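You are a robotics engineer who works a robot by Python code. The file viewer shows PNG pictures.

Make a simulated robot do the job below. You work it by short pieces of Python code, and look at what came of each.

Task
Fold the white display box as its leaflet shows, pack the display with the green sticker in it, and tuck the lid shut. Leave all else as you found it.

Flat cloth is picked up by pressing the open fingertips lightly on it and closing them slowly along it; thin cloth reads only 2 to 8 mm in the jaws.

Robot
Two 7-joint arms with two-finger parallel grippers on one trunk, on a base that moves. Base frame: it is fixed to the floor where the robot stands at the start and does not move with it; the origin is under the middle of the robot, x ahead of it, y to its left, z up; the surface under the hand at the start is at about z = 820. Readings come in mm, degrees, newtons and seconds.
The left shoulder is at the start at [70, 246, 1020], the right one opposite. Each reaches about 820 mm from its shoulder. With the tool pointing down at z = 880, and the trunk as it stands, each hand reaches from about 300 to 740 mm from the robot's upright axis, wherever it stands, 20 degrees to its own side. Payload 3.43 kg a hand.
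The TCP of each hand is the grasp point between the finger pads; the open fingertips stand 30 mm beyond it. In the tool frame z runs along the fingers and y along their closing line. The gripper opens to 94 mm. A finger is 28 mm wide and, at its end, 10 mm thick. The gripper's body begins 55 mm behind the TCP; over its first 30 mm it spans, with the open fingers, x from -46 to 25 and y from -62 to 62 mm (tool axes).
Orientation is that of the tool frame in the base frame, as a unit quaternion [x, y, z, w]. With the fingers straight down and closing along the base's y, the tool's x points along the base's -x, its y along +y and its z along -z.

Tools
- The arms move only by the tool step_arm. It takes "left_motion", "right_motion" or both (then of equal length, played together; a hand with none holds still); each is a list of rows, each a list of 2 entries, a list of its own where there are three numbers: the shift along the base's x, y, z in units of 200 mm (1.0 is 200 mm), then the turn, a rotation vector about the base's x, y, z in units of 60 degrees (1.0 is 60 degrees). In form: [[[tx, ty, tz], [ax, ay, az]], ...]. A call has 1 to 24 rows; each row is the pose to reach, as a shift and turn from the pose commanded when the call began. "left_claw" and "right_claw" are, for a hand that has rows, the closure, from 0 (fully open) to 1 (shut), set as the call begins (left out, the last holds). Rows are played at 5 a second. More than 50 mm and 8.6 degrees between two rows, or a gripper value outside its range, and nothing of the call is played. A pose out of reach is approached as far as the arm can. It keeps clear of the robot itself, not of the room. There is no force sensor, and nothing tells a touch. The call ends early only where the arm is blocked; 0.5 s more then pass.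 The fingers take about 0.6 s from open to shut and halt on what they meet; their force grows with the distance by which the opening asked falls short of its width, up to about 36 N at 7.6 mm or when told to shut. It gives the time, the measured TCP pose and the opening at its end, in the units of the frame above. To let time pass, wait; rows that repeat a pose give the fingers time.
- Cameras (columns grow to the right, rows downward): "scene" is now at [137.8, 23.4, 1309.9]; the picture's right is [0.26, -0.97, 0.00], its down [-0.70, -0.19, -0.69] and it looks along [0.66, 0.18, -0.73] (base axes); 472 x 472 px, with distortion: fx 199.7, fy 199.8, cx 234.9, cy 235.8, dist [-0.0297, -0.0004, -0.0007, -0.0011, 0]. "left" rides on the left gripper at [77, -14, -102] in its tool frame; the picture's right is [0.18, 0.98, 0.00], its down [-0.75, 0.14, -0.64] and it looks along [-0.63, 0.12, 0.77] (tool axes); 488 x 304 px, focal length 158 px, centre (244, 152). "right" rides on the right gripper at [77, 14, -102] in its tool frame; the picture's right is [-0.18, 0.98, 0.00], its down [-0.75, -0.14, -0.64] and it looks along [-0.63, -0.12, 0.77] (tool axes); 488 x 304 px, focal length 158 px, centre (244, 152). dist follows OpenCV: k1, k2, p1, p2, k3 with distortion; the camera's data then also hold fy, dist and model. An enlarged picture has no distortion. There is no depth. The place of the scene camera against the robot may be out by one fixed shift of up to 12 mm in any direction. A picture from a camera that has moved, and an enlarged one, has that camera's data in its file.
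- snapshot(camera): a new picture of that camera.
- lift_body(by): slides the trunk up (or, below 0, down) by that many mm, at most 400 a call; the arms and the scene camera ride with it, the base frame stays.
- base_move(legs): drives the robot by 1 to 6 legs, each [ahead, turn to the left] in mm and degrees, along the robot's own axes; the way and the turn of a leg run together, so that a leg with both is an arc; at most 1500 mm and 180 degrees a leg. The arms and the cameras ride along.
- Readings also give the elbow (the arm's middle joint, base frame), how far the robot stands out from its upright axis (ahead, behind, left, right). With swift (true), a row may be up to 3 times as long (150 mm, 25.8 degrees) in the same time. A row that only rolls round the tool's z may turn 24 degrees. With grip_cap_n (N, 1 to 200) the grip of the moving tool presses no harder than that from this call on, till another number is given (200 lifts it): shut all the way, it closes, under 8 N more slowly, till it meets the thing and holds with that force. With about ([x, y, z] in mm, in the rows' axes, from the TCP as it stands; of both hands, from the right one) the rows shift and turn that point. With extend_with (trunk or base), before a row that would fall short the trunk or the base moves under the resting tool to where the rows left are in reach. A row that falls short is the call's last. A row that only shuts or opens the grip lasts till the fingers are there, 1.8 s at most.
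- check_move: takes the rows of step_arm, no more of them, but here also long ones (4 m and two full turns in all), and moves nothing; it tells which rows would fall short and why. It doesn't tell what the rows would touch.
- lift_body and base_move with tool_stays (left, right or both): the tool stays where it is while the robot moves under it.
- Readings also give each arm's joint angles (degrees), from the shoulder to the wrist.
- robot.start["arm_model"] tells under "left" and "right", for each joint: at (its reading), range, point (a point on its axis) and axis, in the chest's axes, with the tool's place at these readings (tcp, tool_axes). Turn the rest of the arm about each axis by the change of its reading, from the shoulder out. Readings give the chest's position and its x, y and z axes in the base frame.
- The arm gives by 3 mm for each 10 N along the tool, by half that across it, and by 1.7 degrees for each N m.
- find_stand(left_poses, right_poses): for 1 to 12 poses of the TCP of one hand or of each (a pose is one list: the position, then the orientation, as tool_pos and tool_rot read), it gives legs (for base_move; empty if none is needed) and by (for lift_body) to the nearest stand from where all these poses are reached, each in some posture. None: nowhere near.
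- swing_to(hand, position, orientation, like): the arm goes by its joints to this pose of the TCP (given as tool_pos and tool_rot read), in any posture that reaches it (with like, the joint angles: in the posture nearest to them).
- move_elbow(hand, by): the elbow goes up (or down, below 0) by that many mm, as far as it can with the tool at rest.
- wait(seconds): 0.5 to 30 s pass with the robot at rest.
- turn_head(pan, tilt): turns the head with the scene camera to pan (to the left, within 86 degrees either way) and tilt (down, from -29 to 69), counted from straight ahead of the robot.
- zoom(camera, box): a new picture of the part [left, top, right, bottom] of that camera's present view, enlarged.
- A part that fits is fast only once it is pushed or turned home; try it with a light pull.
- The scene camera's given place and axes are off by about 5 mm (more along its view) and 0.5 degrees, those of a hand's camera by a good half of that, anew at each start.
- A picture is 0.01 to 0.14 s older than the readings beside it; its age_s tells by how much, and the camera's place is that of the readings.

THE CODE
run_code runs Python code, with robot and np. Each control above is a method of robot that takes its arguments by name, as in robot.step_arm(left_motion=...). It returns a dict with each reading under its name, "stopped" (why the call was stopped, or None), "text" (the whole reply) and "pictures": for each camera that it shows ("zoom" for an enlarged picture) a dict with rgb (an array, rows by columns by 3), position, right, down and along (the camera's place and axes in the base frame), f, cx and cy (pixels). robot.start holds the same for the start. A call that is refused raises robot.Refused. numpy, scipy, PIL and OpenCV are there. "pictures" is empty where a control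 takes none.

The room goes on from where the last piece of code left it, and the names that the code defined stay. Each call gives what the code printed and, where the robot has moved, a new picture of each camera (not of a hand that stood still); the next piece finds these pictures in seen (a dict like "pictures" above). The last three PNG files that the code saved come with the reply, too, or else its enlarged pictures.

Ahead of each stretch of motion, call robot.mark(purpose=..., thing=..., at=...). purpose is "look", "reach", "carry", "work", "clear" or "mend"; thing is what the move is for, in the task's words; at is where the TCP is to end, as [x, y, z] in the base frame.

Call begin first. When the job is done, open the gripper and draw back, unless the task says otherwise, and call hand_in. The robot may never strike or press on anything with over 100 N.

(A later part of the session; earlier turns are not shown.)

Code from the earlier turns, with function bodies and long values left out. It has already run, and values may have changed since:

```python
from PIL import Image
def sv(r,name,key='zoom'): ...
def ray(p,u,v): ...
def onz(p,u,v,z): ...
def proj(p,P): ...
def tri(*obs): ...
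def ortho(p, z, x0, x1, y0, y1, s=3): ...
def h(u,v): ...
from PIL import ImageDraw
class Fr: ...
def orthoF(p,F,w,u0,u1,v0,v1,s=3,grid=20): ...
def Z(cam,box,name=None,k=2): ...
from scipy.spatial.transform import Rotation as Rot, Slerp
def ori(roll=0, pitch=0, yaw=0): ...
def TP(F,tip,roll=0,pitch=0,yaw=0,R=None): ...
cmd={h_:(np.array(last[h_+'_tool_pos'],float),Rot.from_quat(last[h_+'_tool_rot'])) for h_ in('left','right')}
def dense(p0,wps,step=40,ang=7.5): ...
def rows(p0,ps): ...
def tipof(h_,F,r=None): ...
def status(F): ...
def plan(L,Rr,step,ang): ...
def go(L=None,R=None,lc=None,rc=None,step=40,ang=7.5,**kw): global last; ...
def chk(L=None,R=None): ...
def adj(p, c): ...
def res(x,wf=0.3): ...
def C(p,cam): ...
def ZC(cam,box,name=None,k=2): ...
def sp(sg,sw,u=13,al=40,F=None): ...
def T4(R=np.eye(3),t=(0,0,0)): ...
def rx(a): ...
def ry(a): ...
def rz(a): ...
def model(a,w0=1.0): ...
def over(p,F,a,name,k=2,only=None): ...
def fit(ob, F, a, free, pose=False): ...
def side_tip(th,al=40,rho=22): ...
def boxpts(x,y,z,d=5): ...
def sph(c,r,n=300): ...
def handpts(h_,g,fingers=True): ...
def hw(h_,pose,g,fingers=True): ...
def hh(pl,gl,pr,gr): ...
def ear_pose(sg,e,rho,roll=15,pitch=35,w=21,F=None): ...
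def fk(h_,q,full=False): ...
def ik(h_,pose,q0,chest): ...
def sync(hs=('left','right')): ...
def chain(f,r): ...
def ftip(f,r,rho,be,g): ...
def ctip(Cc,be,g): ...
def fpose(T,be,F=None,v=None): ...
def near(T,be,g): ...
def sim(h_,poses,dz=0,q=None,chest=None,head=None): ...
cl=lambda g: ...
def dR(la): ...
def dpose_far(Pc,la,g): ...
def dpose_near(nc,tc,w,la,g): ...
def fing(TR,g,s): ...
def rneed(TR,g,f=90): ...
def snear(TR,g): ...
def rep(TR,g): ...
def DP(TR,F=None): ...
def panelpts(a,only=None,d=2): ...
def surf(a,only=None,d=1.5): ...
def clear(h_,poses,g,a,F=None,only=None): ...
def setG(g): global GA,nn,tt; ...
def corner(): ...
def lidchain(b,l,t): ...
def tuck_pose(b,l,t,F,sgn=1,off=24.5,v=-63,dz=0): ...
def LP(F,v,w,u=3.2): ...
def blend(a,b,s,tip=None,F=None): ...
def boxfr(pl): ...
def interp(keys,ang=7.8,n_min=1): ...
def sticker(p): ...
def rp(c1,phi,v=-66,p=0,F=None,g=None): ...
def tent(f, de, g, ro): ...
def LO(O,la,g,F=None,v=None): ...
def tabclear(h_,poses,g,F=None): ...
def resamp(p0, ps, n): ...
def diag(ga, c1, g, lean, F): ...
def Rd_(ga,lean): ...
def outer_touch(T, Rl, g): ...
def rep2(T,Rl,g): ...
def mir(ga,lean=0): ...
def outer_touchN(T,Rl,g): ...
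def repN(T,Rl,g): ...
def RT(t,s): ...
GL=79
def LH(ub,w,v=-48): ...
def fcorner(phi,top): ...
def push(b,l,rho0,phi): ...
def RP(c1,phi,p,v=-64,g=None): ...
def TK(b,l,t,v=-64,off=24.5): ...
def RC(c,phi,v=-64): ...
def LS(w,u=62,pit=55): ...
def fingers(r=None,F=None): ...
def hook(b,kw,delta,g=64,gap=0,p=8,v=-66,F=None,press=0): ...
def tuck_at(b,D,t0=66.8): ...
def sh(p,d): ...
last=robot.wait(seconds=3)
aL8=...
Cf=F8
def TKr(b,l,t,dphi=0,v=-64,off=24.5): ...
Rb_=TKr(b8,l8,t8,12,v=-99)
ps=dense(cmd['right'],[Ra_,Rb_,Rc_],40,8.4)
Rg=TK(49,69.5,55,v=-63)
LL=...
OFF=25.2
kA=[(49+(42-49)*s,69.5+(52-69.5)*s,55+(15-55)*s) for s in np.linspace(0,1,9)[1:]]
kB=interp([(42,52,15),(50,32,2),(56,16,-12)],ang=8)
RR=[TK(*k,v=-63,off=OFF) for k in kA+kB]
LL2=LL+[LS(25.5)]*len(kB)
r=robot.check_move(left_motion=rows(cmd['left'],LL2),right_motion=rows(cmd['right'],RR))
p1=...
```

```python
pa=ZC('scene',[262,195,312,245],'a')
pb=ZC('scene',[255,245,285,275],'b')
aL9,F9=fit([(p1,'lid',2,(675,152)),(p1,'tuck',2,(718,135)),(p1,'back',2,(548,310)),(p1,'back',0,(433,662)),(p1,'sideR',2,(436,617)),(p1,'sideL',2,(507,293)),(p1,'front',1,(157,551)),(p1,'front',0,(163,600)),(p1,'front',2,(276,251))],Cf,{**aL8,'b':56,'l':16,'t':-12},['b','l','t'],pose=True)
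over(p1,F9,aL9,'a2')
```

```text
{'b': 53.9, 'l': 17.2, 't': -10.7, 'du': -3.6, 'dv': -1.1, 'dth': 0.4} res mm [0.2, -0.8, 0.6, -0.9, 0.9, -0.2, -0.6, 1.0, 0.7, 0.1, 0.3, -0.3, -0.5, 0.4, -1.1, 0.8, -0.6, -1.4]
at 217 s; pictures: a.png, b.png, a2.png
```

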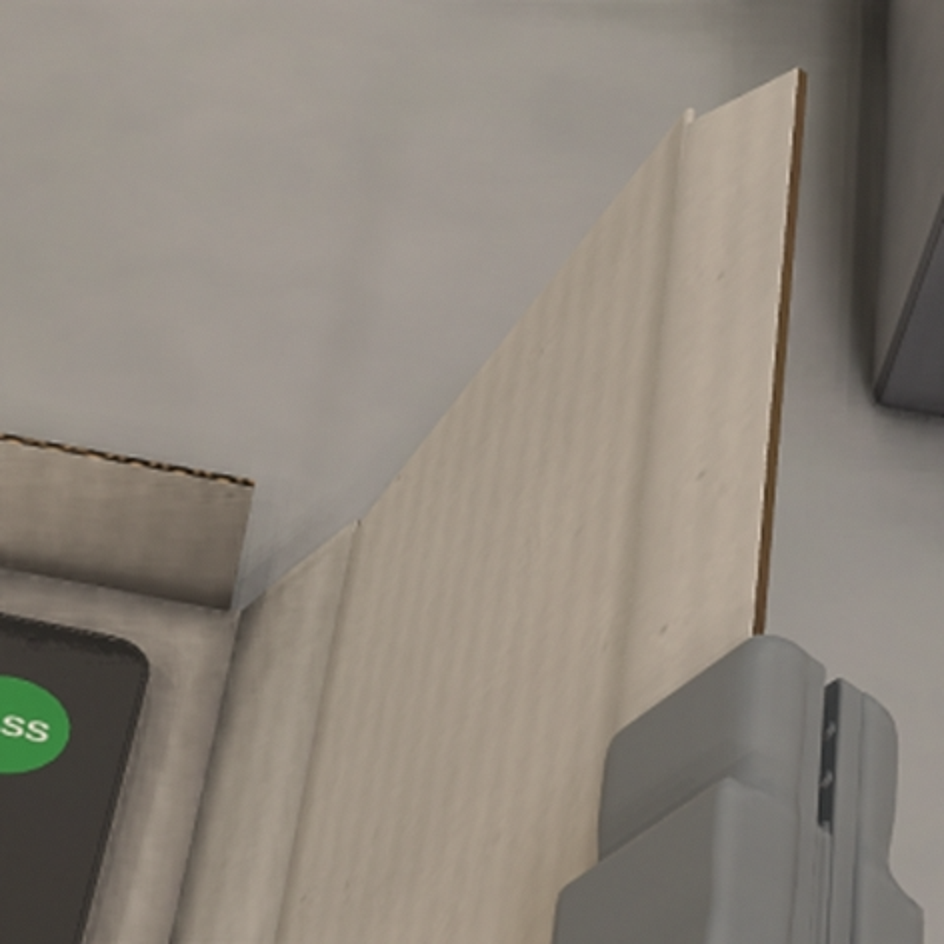

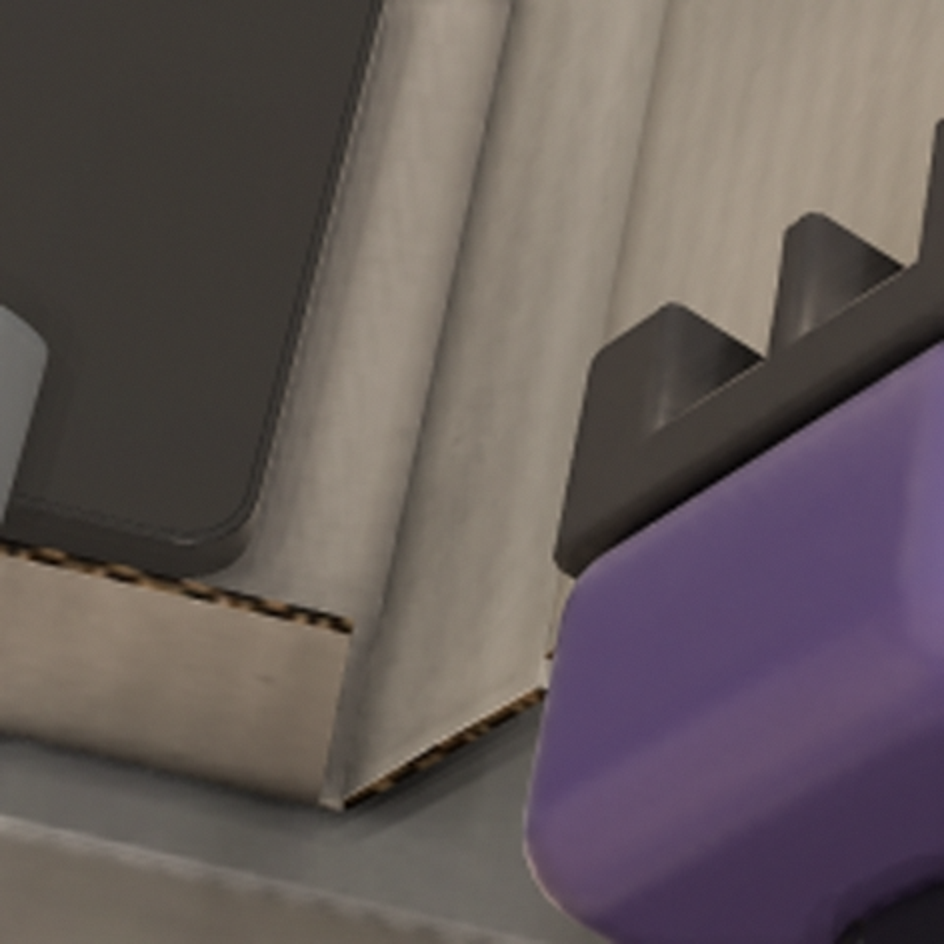

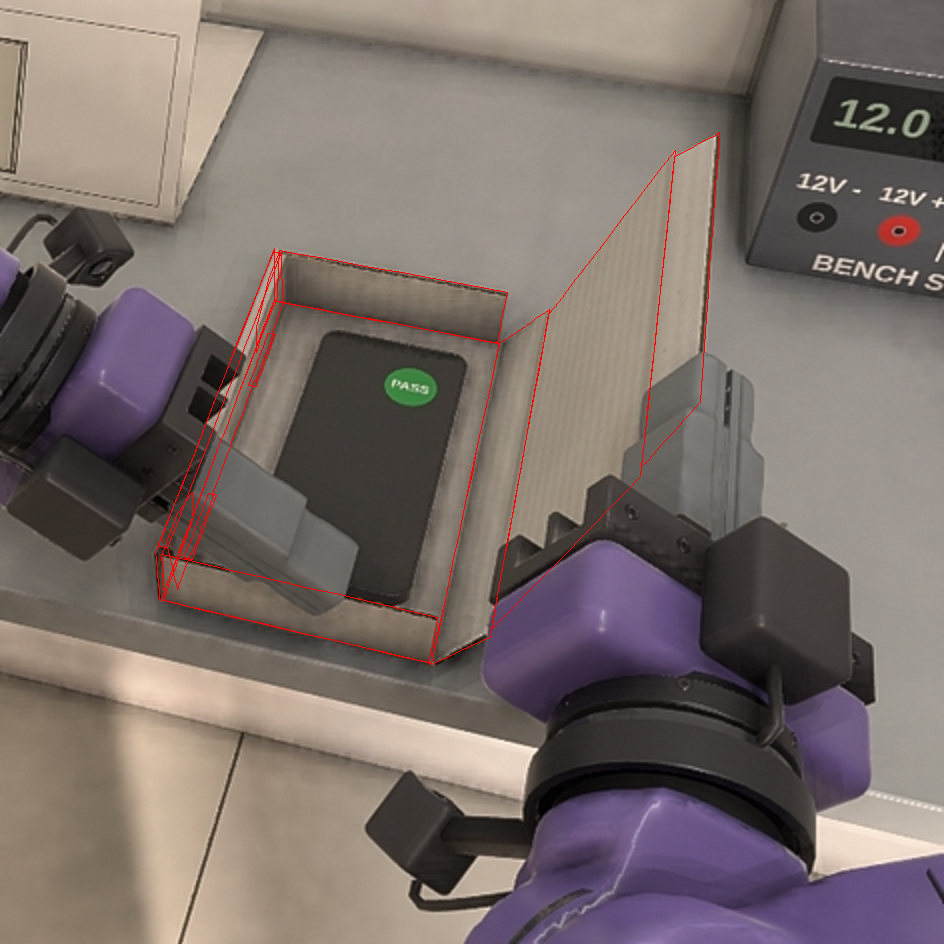

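```python
Cf=F9
last=robot.wait(seconds=3)
ROFF=np.array([-0.2,-1.5])
kC=interp([(54,17,-11),(49,35,30),(46,38,86),(49,43,44)],ang=8.3)
RR=[TK(*k,v=-62,off=OFF) for k in kC]
print(len(RR),min(hh(cmd['left'],0,b,1) for b in RR))
r=robot.check_move(right_motion=rows(cmd['right'],RR)); print(r['text'])
if 'every row is in reach' in r['text']:
    robot.mark(purpose='mend',thing='tuck flap of the display box',at=RR[-1][0].round(0).tolist())
    go(R=RR,ang=8.5)
    go(R=[RR[-1]],rc=cl(40))
    status(Cf)
    p1=ZC('scene',[205,180,335,310],'a')
    over(p1,Cf,{**aL8,'b':49,'l':43,'t':44},'a2')
    p2=ZC('right',[100,0,440,300],'b')
```

```text
19 40.0
every row is in reach
left tip [ 72.3 -92.6  37.9] err [ 0.3 -3.3  3.9] [ 0.4 -0.7  0. ] w 0.1 q [70.9, 60.4, 106.0, 111.3, -38.9, -63.2, -128.8]
right tip [110.1 -65.7 149.7] err [-0.3 -3.7  2.4] [-0.1  0.2 -0.2] w 39.8 q [131.6, -1.5, 58.1, 123.9, -5.9, 122.3, -132.2]
t 225.8 chest [17.4, 9.4, 1018.3] stopped None
at 226 s; pictures: scene, right, a.png, a2.png, b.png
```

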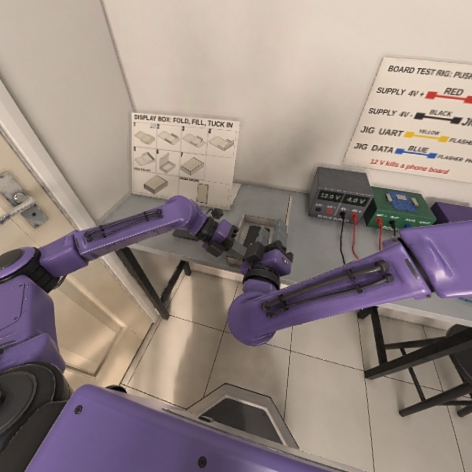

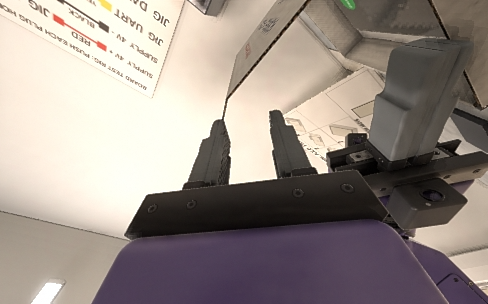

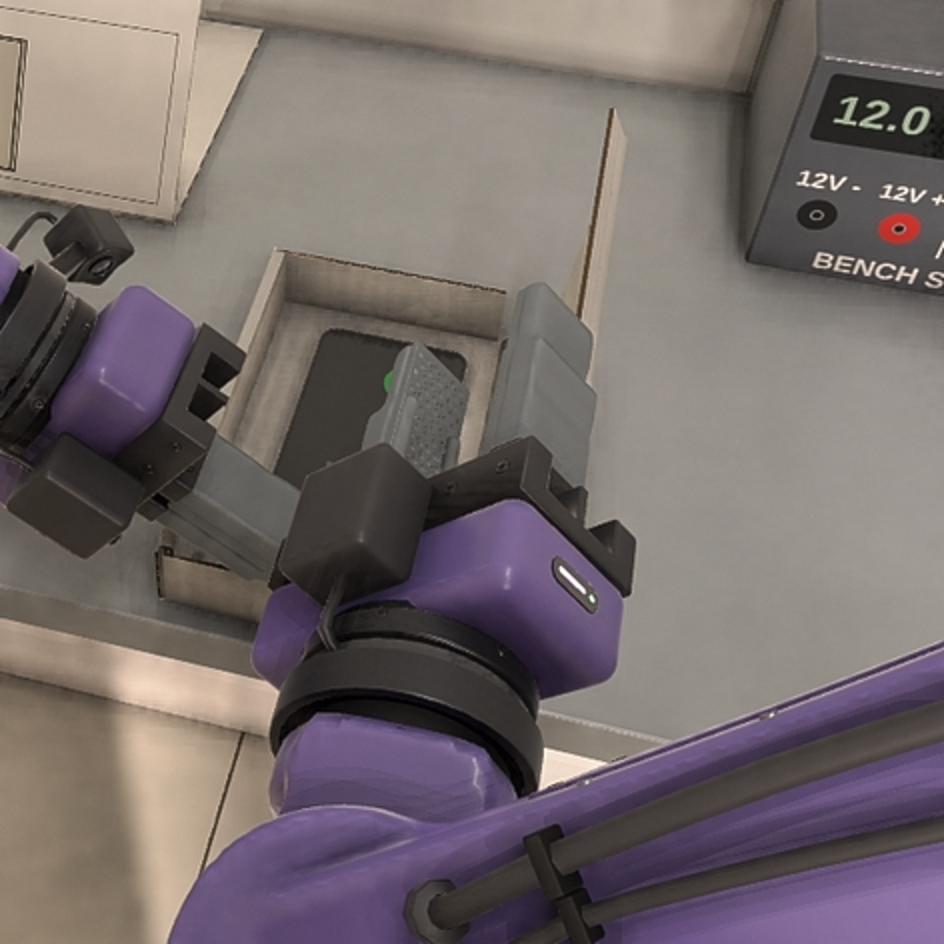

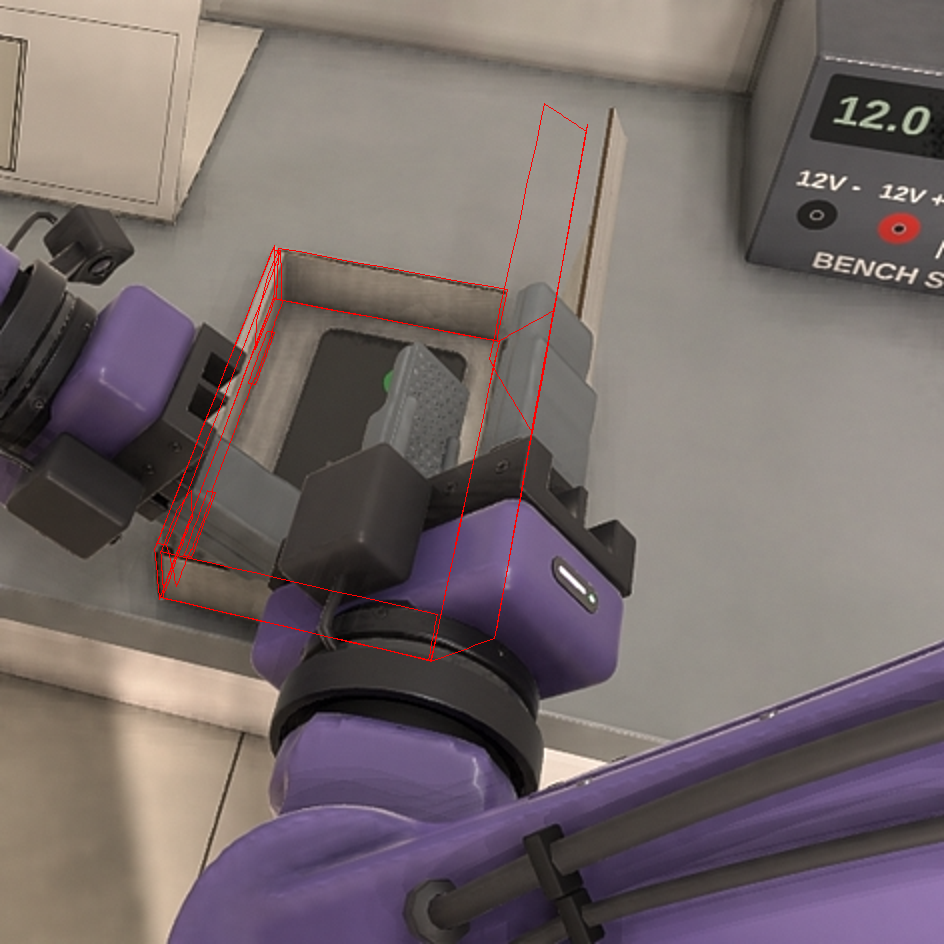

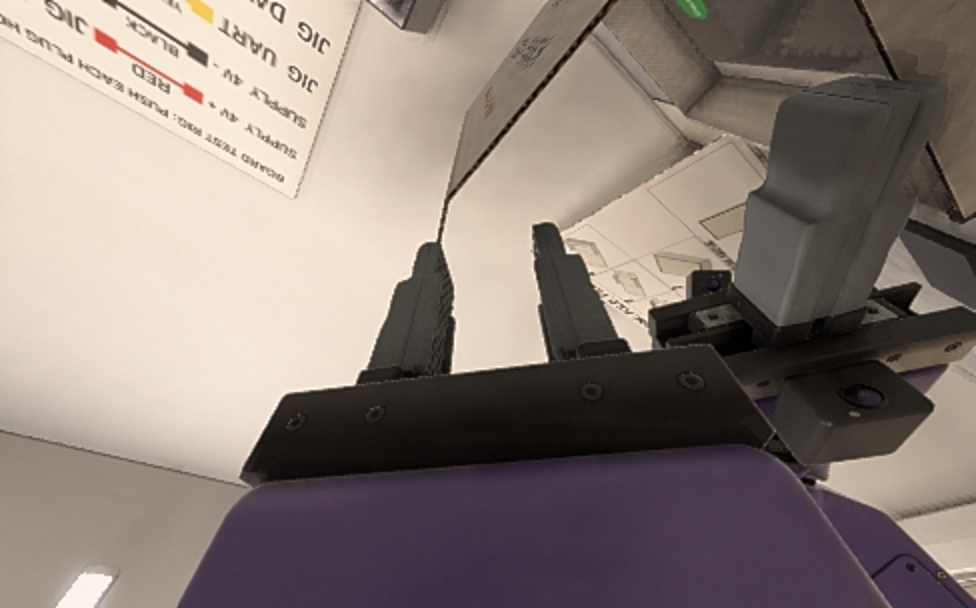

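```python
aL10,_=fit([(p1,'lid',2,(626,137)),(p1,'tuck',2,(612,107)),(p2,'lid',1,(450,199)),(p2,'tuck',1,(441,243)),(p2,'lid',2,(466,110))],Cf,{**aL8,'b':49,'l':35,'t':35},['b','l','t'])
over(p2,Cf,aL10,'b2')
p3=ZC('left',[200,0,488,200],'c')
over(p3,Cf,aL10,'c2')
```

```text
{'b': 40.4, 'l': 45.0, 't': 26.4} res mm [-0.6, 0.8, -1.2, 0.7, -2.2, -0.2, -1.3, -0.6, 1.1, 1.0]
at 226 s; pictures: b2.png, c.png, c2.png
```

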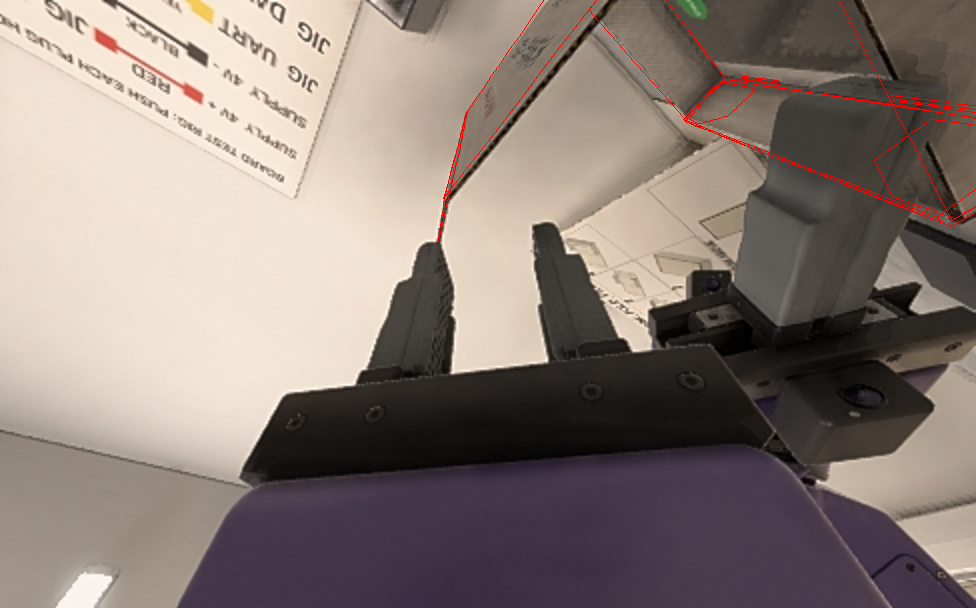

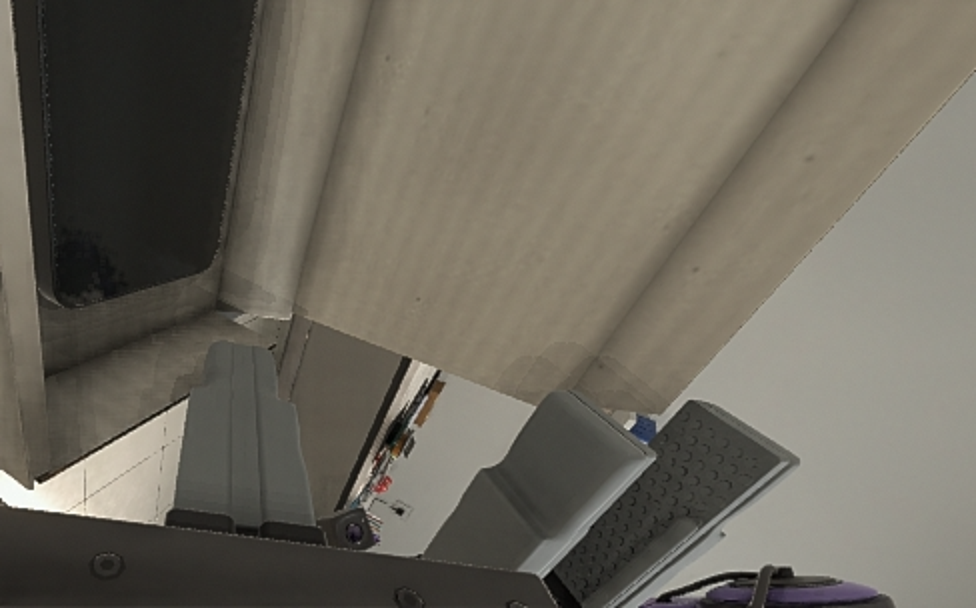

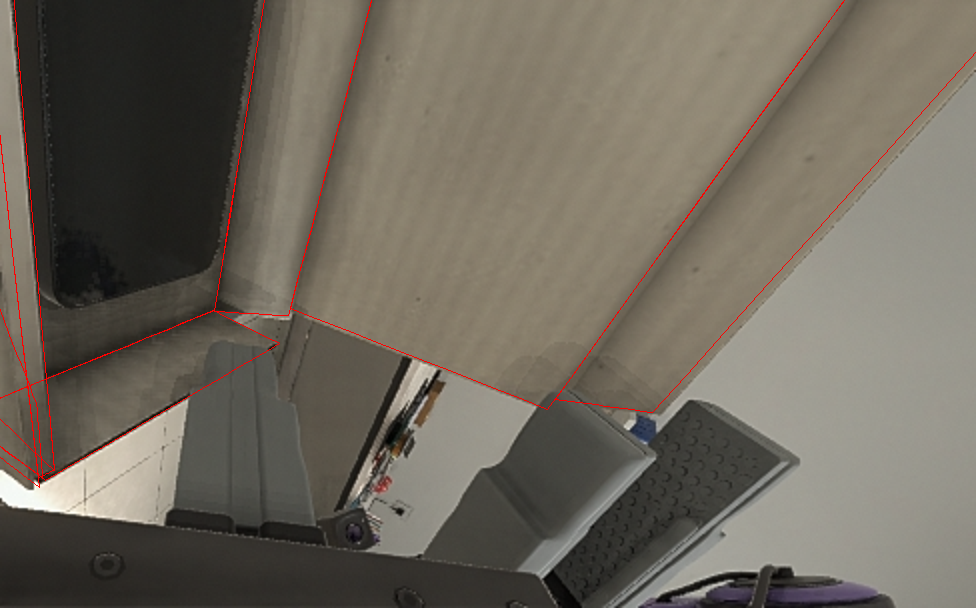

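```python
aL10={**aL10,'b':42,'l':43.5}
ROFF=np.array([-0.3,-2.0])
c0=push(42,43.5,96,-6); n0=np.array([np.sin(np.radians(85.5)),-np.cos(np.radians(85.5))])
Rw=sh(cmd['right'],[0,-35,0])
Rb0=RP(c0+9*n0,0,8,v=-98,g=40)
Rb1=RP(c0+8*n0,-6,8,v=-67,g=40)
RA=dense(cmd['right'],[Rw,Rb0,Rb1],40,8.3)
L1=TP(Cf,[66,-86,50],R=ori(0,49,-90))
L2=TP(Cf,[-22,-56,58],R=ori(0,16.5,-90))
LA=dense(cmd['left'],[L1,L2],40,8.4)
LB=[TP(Cf,[-52,-50,53],R=ori(0,8.2,-90)),LH(-22,44),LH(-23,37)]
print(len(LA),len(RA))
print('L clr',clear('left',LA,0,aL10,Cf),clear('left',LB,GL,aL10,Cf),'R clr',clear('right',RA,40,aL10,Cf))
n=len(RA); r=robot.check_move(left_motion=rows(cmd['left'],(LA+LB+[LB[-1]]*n)[:n]),right_motion=rows(cmd['right'],RA))
print(r['text'])
if 'every row is in reach' in r['text'] and len(LA)==5 and n>=8:
    robot.mark(purpose='reach',thing='lid of the display box',at=RA[-1][0].round(0).tolist())
    ok=go(L=LA,R=RA[:5],step=45,ang=8.5)
    if ok: go(L=LB,R=RA[5:],lc=cl(GL),step=45,ang=8.5)
    status(Cf)
    p1=ZC('scene',[205,180,335,310],'a')
    over(p1,Cf,aL10,'a2')
```

```text
5 8
L clr [10.0, 12.0, 18.0, 19.0, 30.0] [27.0, 22.0, 21.0] R clr [21.0, 15.0, 15.0, 12.0, 8.0, 6.0, 10.0, 3.0]
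every row is in reach
left tip [-71.4 -47.8  37.7] err [-0.5 -1.8  0.7] [0. 0. 0.] w 79.0 q [99.8, 49.6, 87.3, 99.8, -45.1, -114.6, -92.8]
right tip [181.4 -67.7 100.4] err [ 1.1 -0.7  1. ] [-0.1  0.3  0.3] w 39.8 q [115.8, 19.9, 59.1, 135.1, -24.3, 126.1, -93.6]
t 228.6 chest [19.8, 9.6, 1018.7] stopped None
at 229 s; pictures: scene, right, left, a.png, a2.png
```

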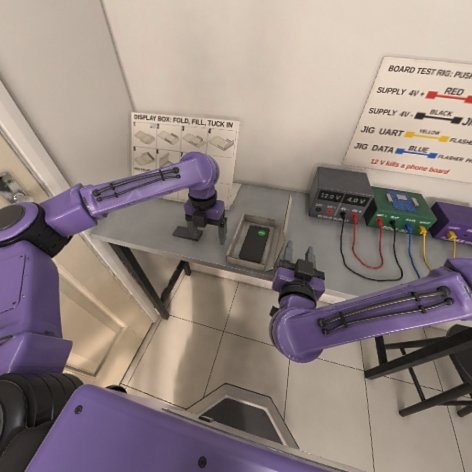

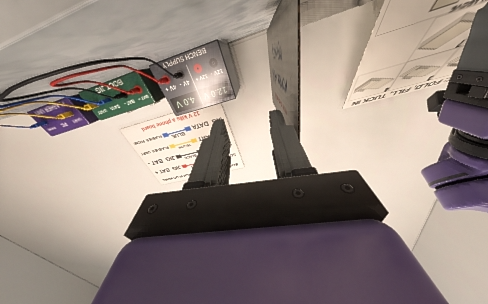

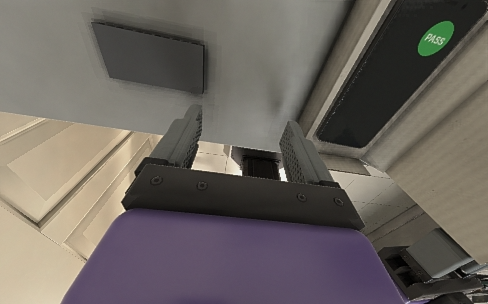

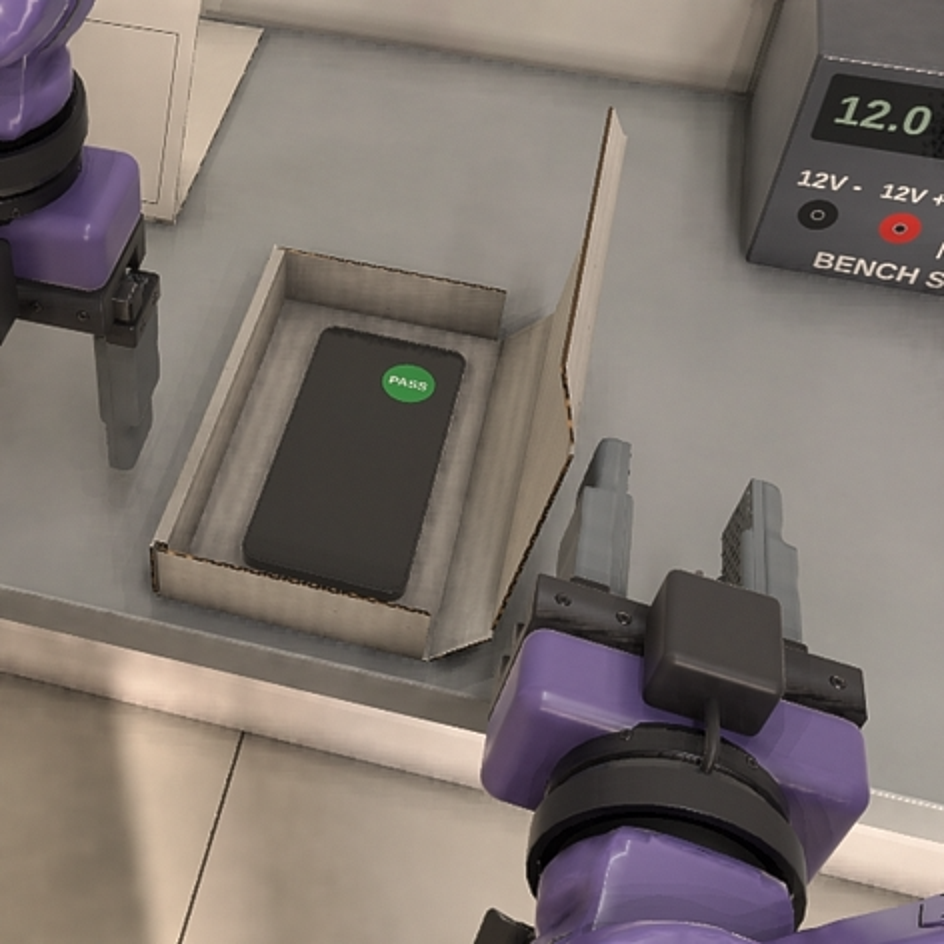

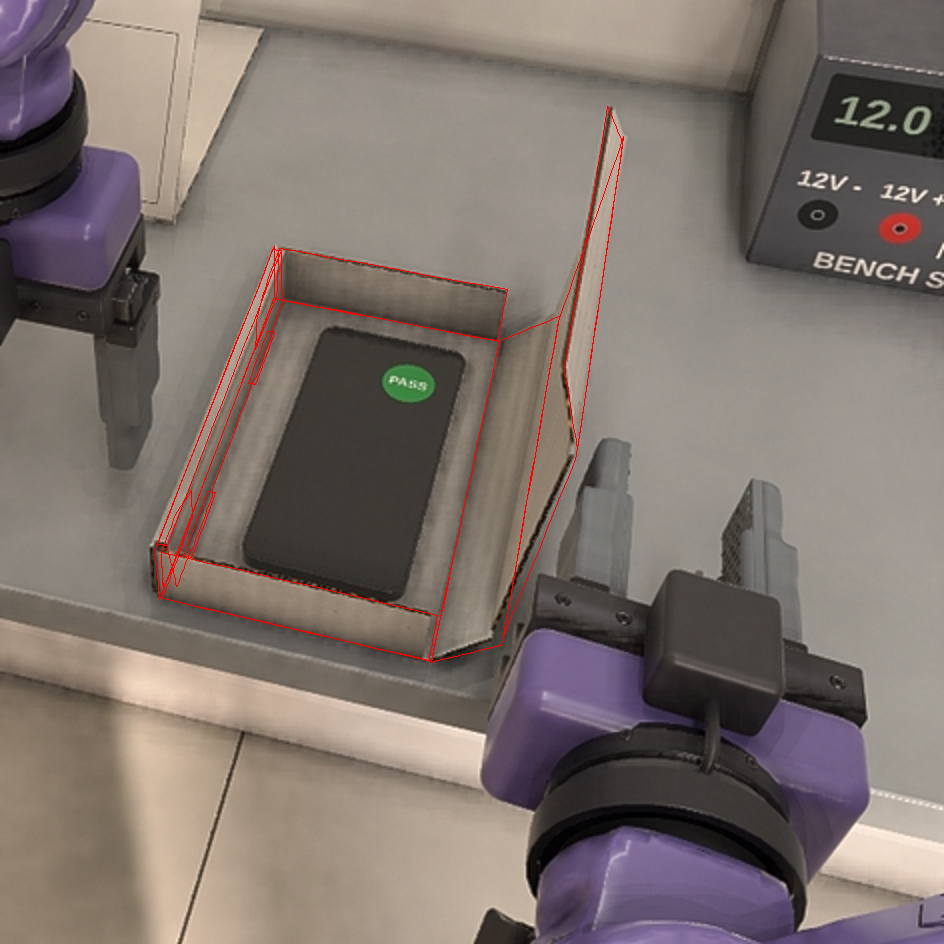

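```python
aL11,F11=fit([(p1,'lid',2,(626,135)),(p1,'tuck',2,(611,107)),(p1,'back',2,(555,314)),(p1,'lid',1,(573,455)),(p1,'tuck',1,(565,370)),(p1,'back',1,(492,637)),(p1,'back',0,(427,658)),(p1,'sideR',2,(431,611)),(p1,'sideL',2,(506,290)),(p1,'front',1,(151,545)),(p1,'front',0,(157,594)),(p1,'front',2,(275,246))],Cf,aL10,['b','l','t'],pose=True)
Cf=F11
kk=[(53,45,-8),(60,52,-11),(66,59,-15),(71,66,-19),(74,74,-22),(76,82,-24)]
RB=[RP(push(b,l,95,ph),ph,8,v=-66,g=64) for b,l,ph in kk]+[hook(77,58,9,gap=0.5)[0]]
for (b,l,ph),p in zip(kk+[(77,89.2,0)],RB):
    a={**aL11,'b':b,'l':l}
    H,Kc,dl,dt=lidchain(b,l,26.5)
    print(b,l,Cf.l(p[0]).round(0),'tip',(Kc+25.5*dt).round(0),'hh',hh(cmd['left'],GL,p,64),'walls',clear('right',[p],64,a,Cf,only=['side','back']),'L-tuck',clear('left',[cmd['left']],GL,a,Cf,only=['tuck','lid']))
r=robot.check_move(right_motion=rows(cmd['right'],RB)); print(r['text'])
if 'every row is in reach' in r['text']:
    robot.mark(purpose='work',thing='lid of the display box',at=RB[-1][0].round(0).tolist())
    go(R=RB,rc=cl(64))
    status(Cf)
    p1=ZC('scene',[200,195,305,300],'a')
    over(p1,Cf,{**aL11,'b':77,'l':89.2},'a2')
    p2=ZC('right',[170,0,480,190],'b')
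```

```text
{'b': 44.8, 'l': 39.1, 't': 27.7, 'du': -1.5, 'dv': 1.7, 'dth': -0.5} res mm [0.4, 0.0, 0.0, -1.0, 0.5, -0.3, 0.5, 0.4, -0.3, -1.6, 0.4, 1.3, -0.6, 0.7, 0.3, 0.5, 0.2, -0.6, -0.2, 0.1, -0.7, 0.5, -0.5, -1.3]
53 45 [165. -96. 104.] tip [102. 153.] hh 133.0 walls [64.0] L-tuck [115.0]
60 52 [146. -96. 100.] tip [ 69. 144.] hh 115.0 walls [59.0] L-tuck [82.0]
66 59 [129. -96.  92.] tip [ 42. 130.] hh 99.0 walls [47.0] L-tuck [55.0]
71 66 [116. -96.  80.] tip [ 20. 111.] hh 86.0 walls [28.0] L-tuck [34.0]
74 74 [106. -96.  68.] tip [ 5. 91.] hh 76.0 walls [12.0] L-tuck [20.0]
76 82 [ 99. -96.  56.] tip [-4. 70.] hh 69.0 walls [4.0] L-tuck [10.0]
77 89.2 [ 94. -96.  51.] tip [-9. 52.] hh 65.0 walls [1.0] L-tuck [11.0]
every row is in reach
left tip [-69.3 -49.9  37.5] err [-0.4 -1.6  0.5] [0. 0. 0.] w 79.0 q [99.8, 49.6, 87.3, 99.8, -45.1, -114.6, -92.8]
right tip [ 94.  -67.6  47.7] err [ 0.6 -1.6  1.4] [-0.2  0.5  0.2] w 63.8 q [103.7, 0.8, 61.4, 116.7, -29.2, 133.5, -80.5]
t 230.8 chest [20.0, 9.6, 1018.7] stopped None
at 231 s; pictures: scene, right, a.png, a2.png, b.png
```

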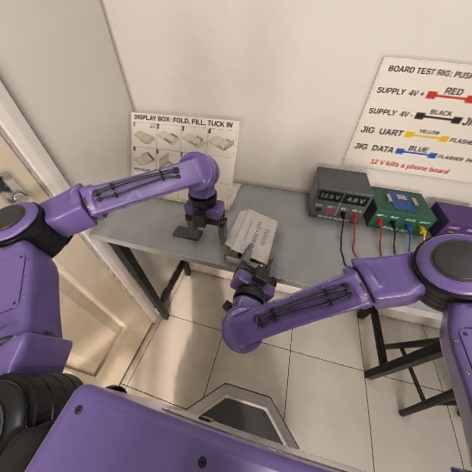

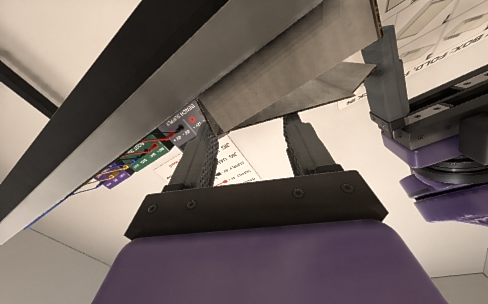

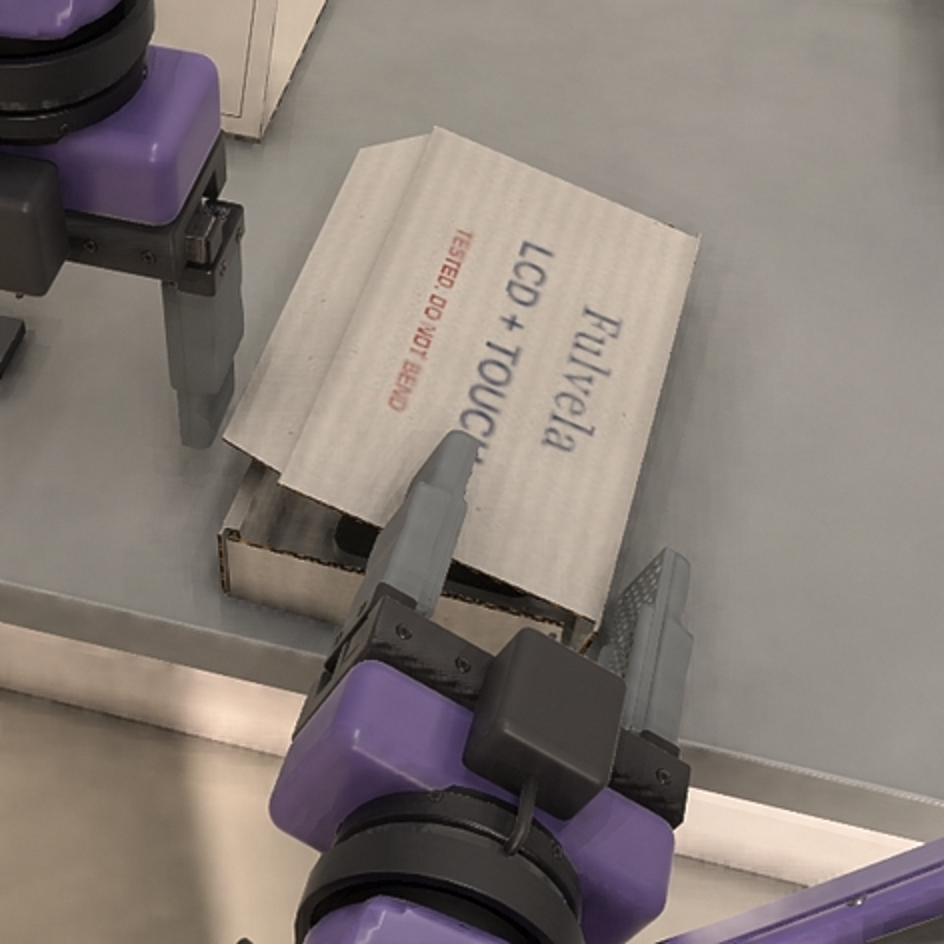

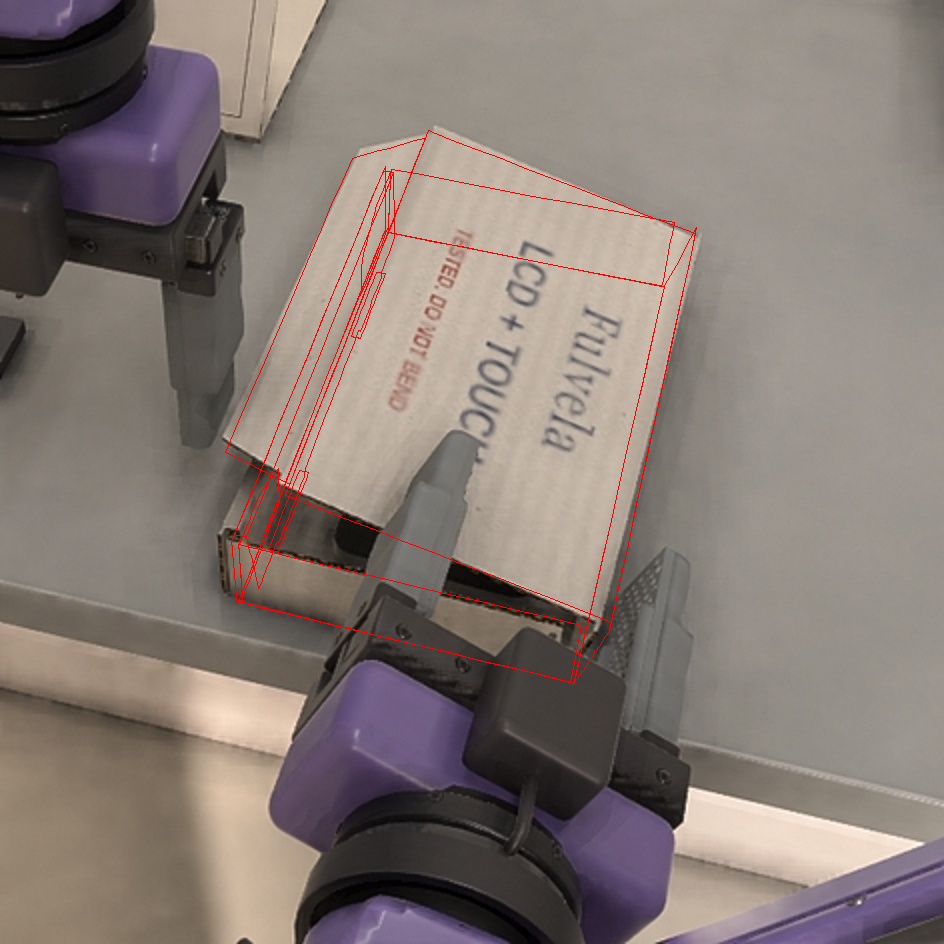

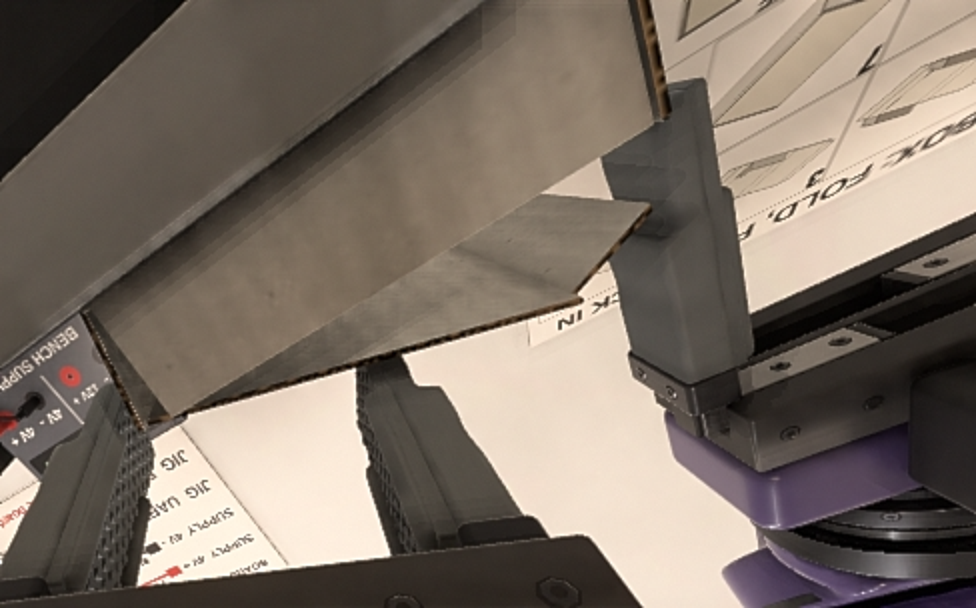

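```python
aL12,F12=fit([(p1,'lid',2,(435,126)),(p1,'tuck',2,(360,149)),(p1,'back',2,(701,233)),(p1,'lid',1,(279,483)),(p1,'tuck',1,(222,438)),(p1,'lid',0,(598,619)),(p1,'sideR',2,(571,618)),(p1,'front',1,(220,533)),(p1,'front',0,(226,594))],Cf,{**aL11,'b':77,'l':89},['b','l','t'],pose=True)
H,Kc,dl,dt=lidchain(aL12['b'],aL12['l'],aL12['t']); print('H',H.round(1),'Kc',Kc.round(1),'tip',(Kc+25.5*dt).round(1))
print('left',tipof('left',F12).round(1))
for k,v in fingers(F=F12).items(): print(k,v)
p2z=ZC('right',[340,15,440,115],'b'); over(p2z,F12,aL12,'b2')
p3=ZC('left',[250,50,400,200],'c'); over(p3,F12,aL12,'c2')
def lprof(r=None):
    r=r or last; Rm=Rot.from_quat(r['left_tool_rot']).as_matrix(); P=np.array(r['left_tool_pos']); g=r['left_gripper_width']; s=np.sign((Cf.R.T@Rm[:,1])[0]); sx=-np.sign((Cf.R.T@Rm[:,0])[1])
    return np.array([P+Rm@np.array([sx*14,s*(g/2+y),z]) for y,z in((0,30),(10,30),(10,5),(15,5),(15,-40))])
im=Image.open('b2.png'); d=ImageDraw.Draw(im); d.line([tuple(x) for x in (proj(p2z,lprof())+.5)*2-.5],fill=(0,255,0)); im.save('b2.png')
```

```text
{'b': 75.0, 'l': 90.2, 't': 27.1, 'du': -1.8, 'dv': 3.1, 'dth': -1.6} res mm [0.3, -0.5, -0.5, 0.1, 0.2, -1.3, -0.0, 0.2, -0.4, 0.2, 0.7, 0.5, -1.3, 1.2, 0.4, -0.6, 0.5, -0.1]
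H [120.   32.5] Kc [17.5 59.4] tip [-7.4 54. ]
left [-66.  -54.9  37.5]
f1back [array([ 53.8, -68.9,  51.4]), array([ 54.5, -90.7,  54.5]), array([ 64.7, -64.9,  76.8])]
f1pad [array([ 63. , -69.2,  47.5]), array([ 63.7, -90.9,  50.6]), array([ 73.9, -65.1,  72.9])]
f2pad [array([121.7, -70.9,  22.5]), array([122.4, -92.6,  25.7]), array([132.6, -66.9,  48. ])]
at 231 s; pictures: c.png, c2.png, b2.png
```

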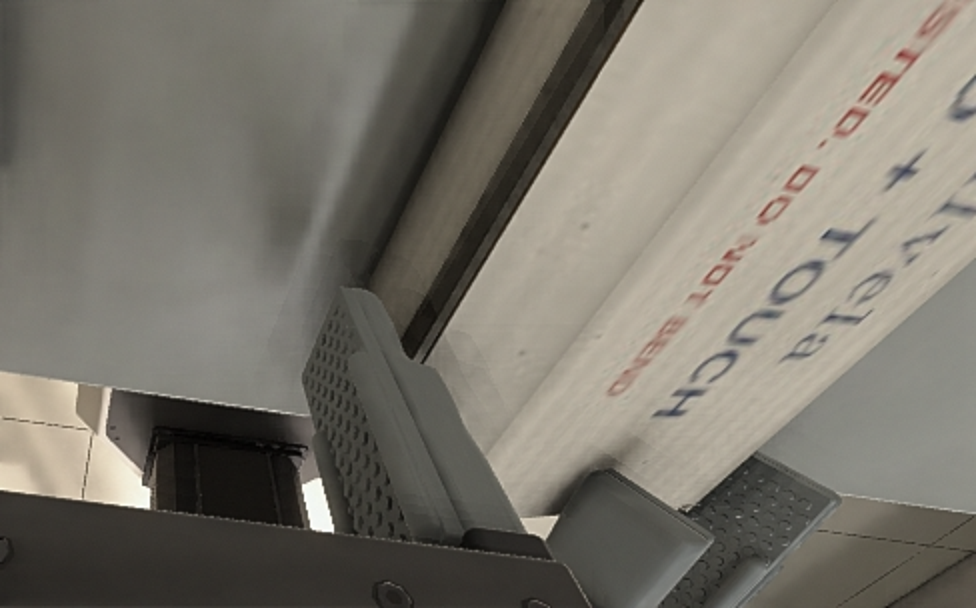

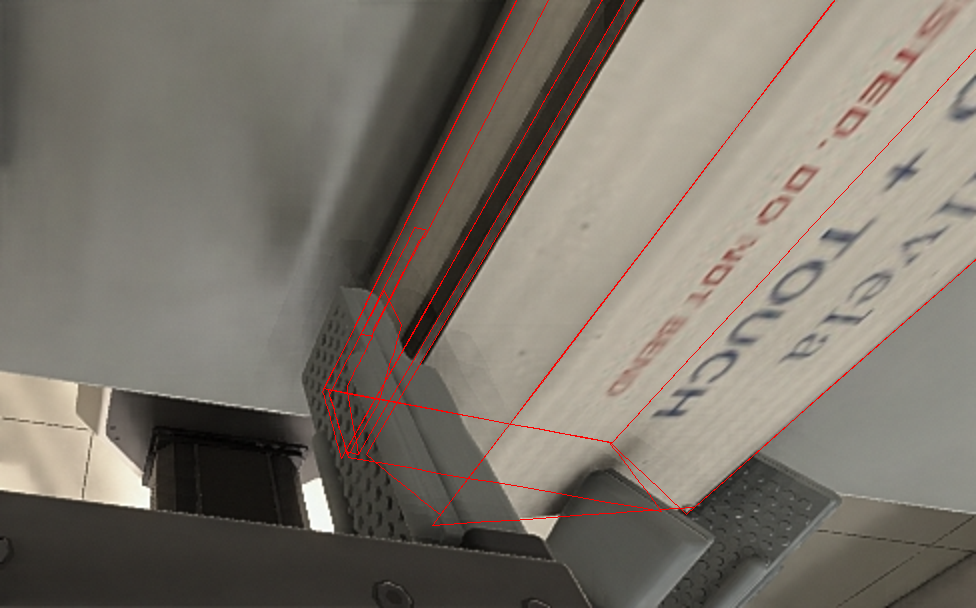

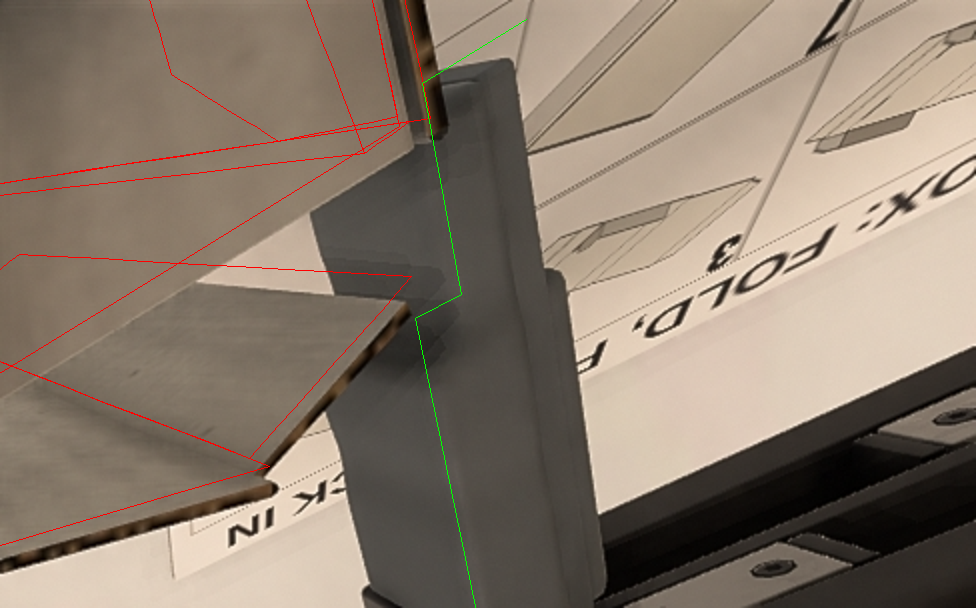

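```python
Cf=F12
ROFF=np.array([-0.5,-1.6])
def pivot(b,tip):
    H=lidchain(b,0,0)[0]; d=np.array(tip)-H; r=np.linalg.norm(d)
    t=np.degrees(np.arccos(np.clip((r*r-106**2-25.5**2)/(2*106*25.5),-1,1)))
    D=np.degrees(np.arctan2(d[1],d[0]))-np.degrees(np.arcsin(25.5*np.sin(np.radians(t))/r))
    return t,D,lidchain(b,D-b,0)[1]
steps=[(-11.5,None),(-8,None),(-5.5,55),(-3,56),(0,57),(3,58),(5.3,58.5)]
LL=[];RR=[]
for uf,wt in steps:
    kw=58.5 if wt is None else pivot(76,(uf+0.3,wt))[2][1]+1
    if wt: print(uf,np.round(pivot(76,(uf+0.3,wt))[:2],0),kw.round(1))
    LL.append(LH(uf-0.7,36.5,v=-58)); RR.append(hook(76,kw,9,g=59,gap=(2 if uf<-10 else 0),v=-63)[0])
print([hh(a,GL,b,59) for a,b in zip(LL,RR)],tabclear('right',RR,59))
r=robot.check_move(left_motion=rows(cmd['left'],LL),right_motion=rows(cmd['right'],RR)); print(r['text'])
if 'every row is in reach' in r['text']:
    robot.mark(purpose='work',thing='tuck flap of the display box',at=LL[-1][0].round(0).tolist())
    go(L=LL,R=RR,rc=cl(59))
    status(Cf)
    p1=ZC('scene',[200,195,305,300],'a')
    p2=ZC('right',[170,0,480,190],'b')
    p3=ZC('left',[220,0,440,180],'c')
```

```text
-5.5 [ 40. 162.] 65.6
-3 [ 48. 160.] 69.3
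0 [ 57. 158.] 72.9
3 [ 65. 156.] 76.0
5.3 [ 71. 155.] 78.0
[np.float64(60.0), np.float64(55.0), np.float64(54.0), np.float64(53.0), np.float64(51.0), np.float64(49.0), np.float64(48.0)] [18.0, 19.0, 18.0, 18.0, 17.0, 17.0, 17.0]
every row is in reach
left tip [-44.6 -58.1  34.2] err [-1.3 -2.1 -2.3] [ 0.1  0.1 -0. ] w 78.7 q [100.1, 46.9, 86.9, 100.2, -45.0, -113.8, -92.4]
right tip [101.2 -64.4  51. ] err [ 0.4 -1.4  0.8] [0.  0.2 0.3] w 59.1 q [101.5, 2.2, 63.2, 116.2, -32.9, 136.1, -73.6]
t 232.6 chest [16.8, 10.2, 1018.2] stopped None
at 233 s; pictures: scene, right, left, a.png, b.png, c.png
```

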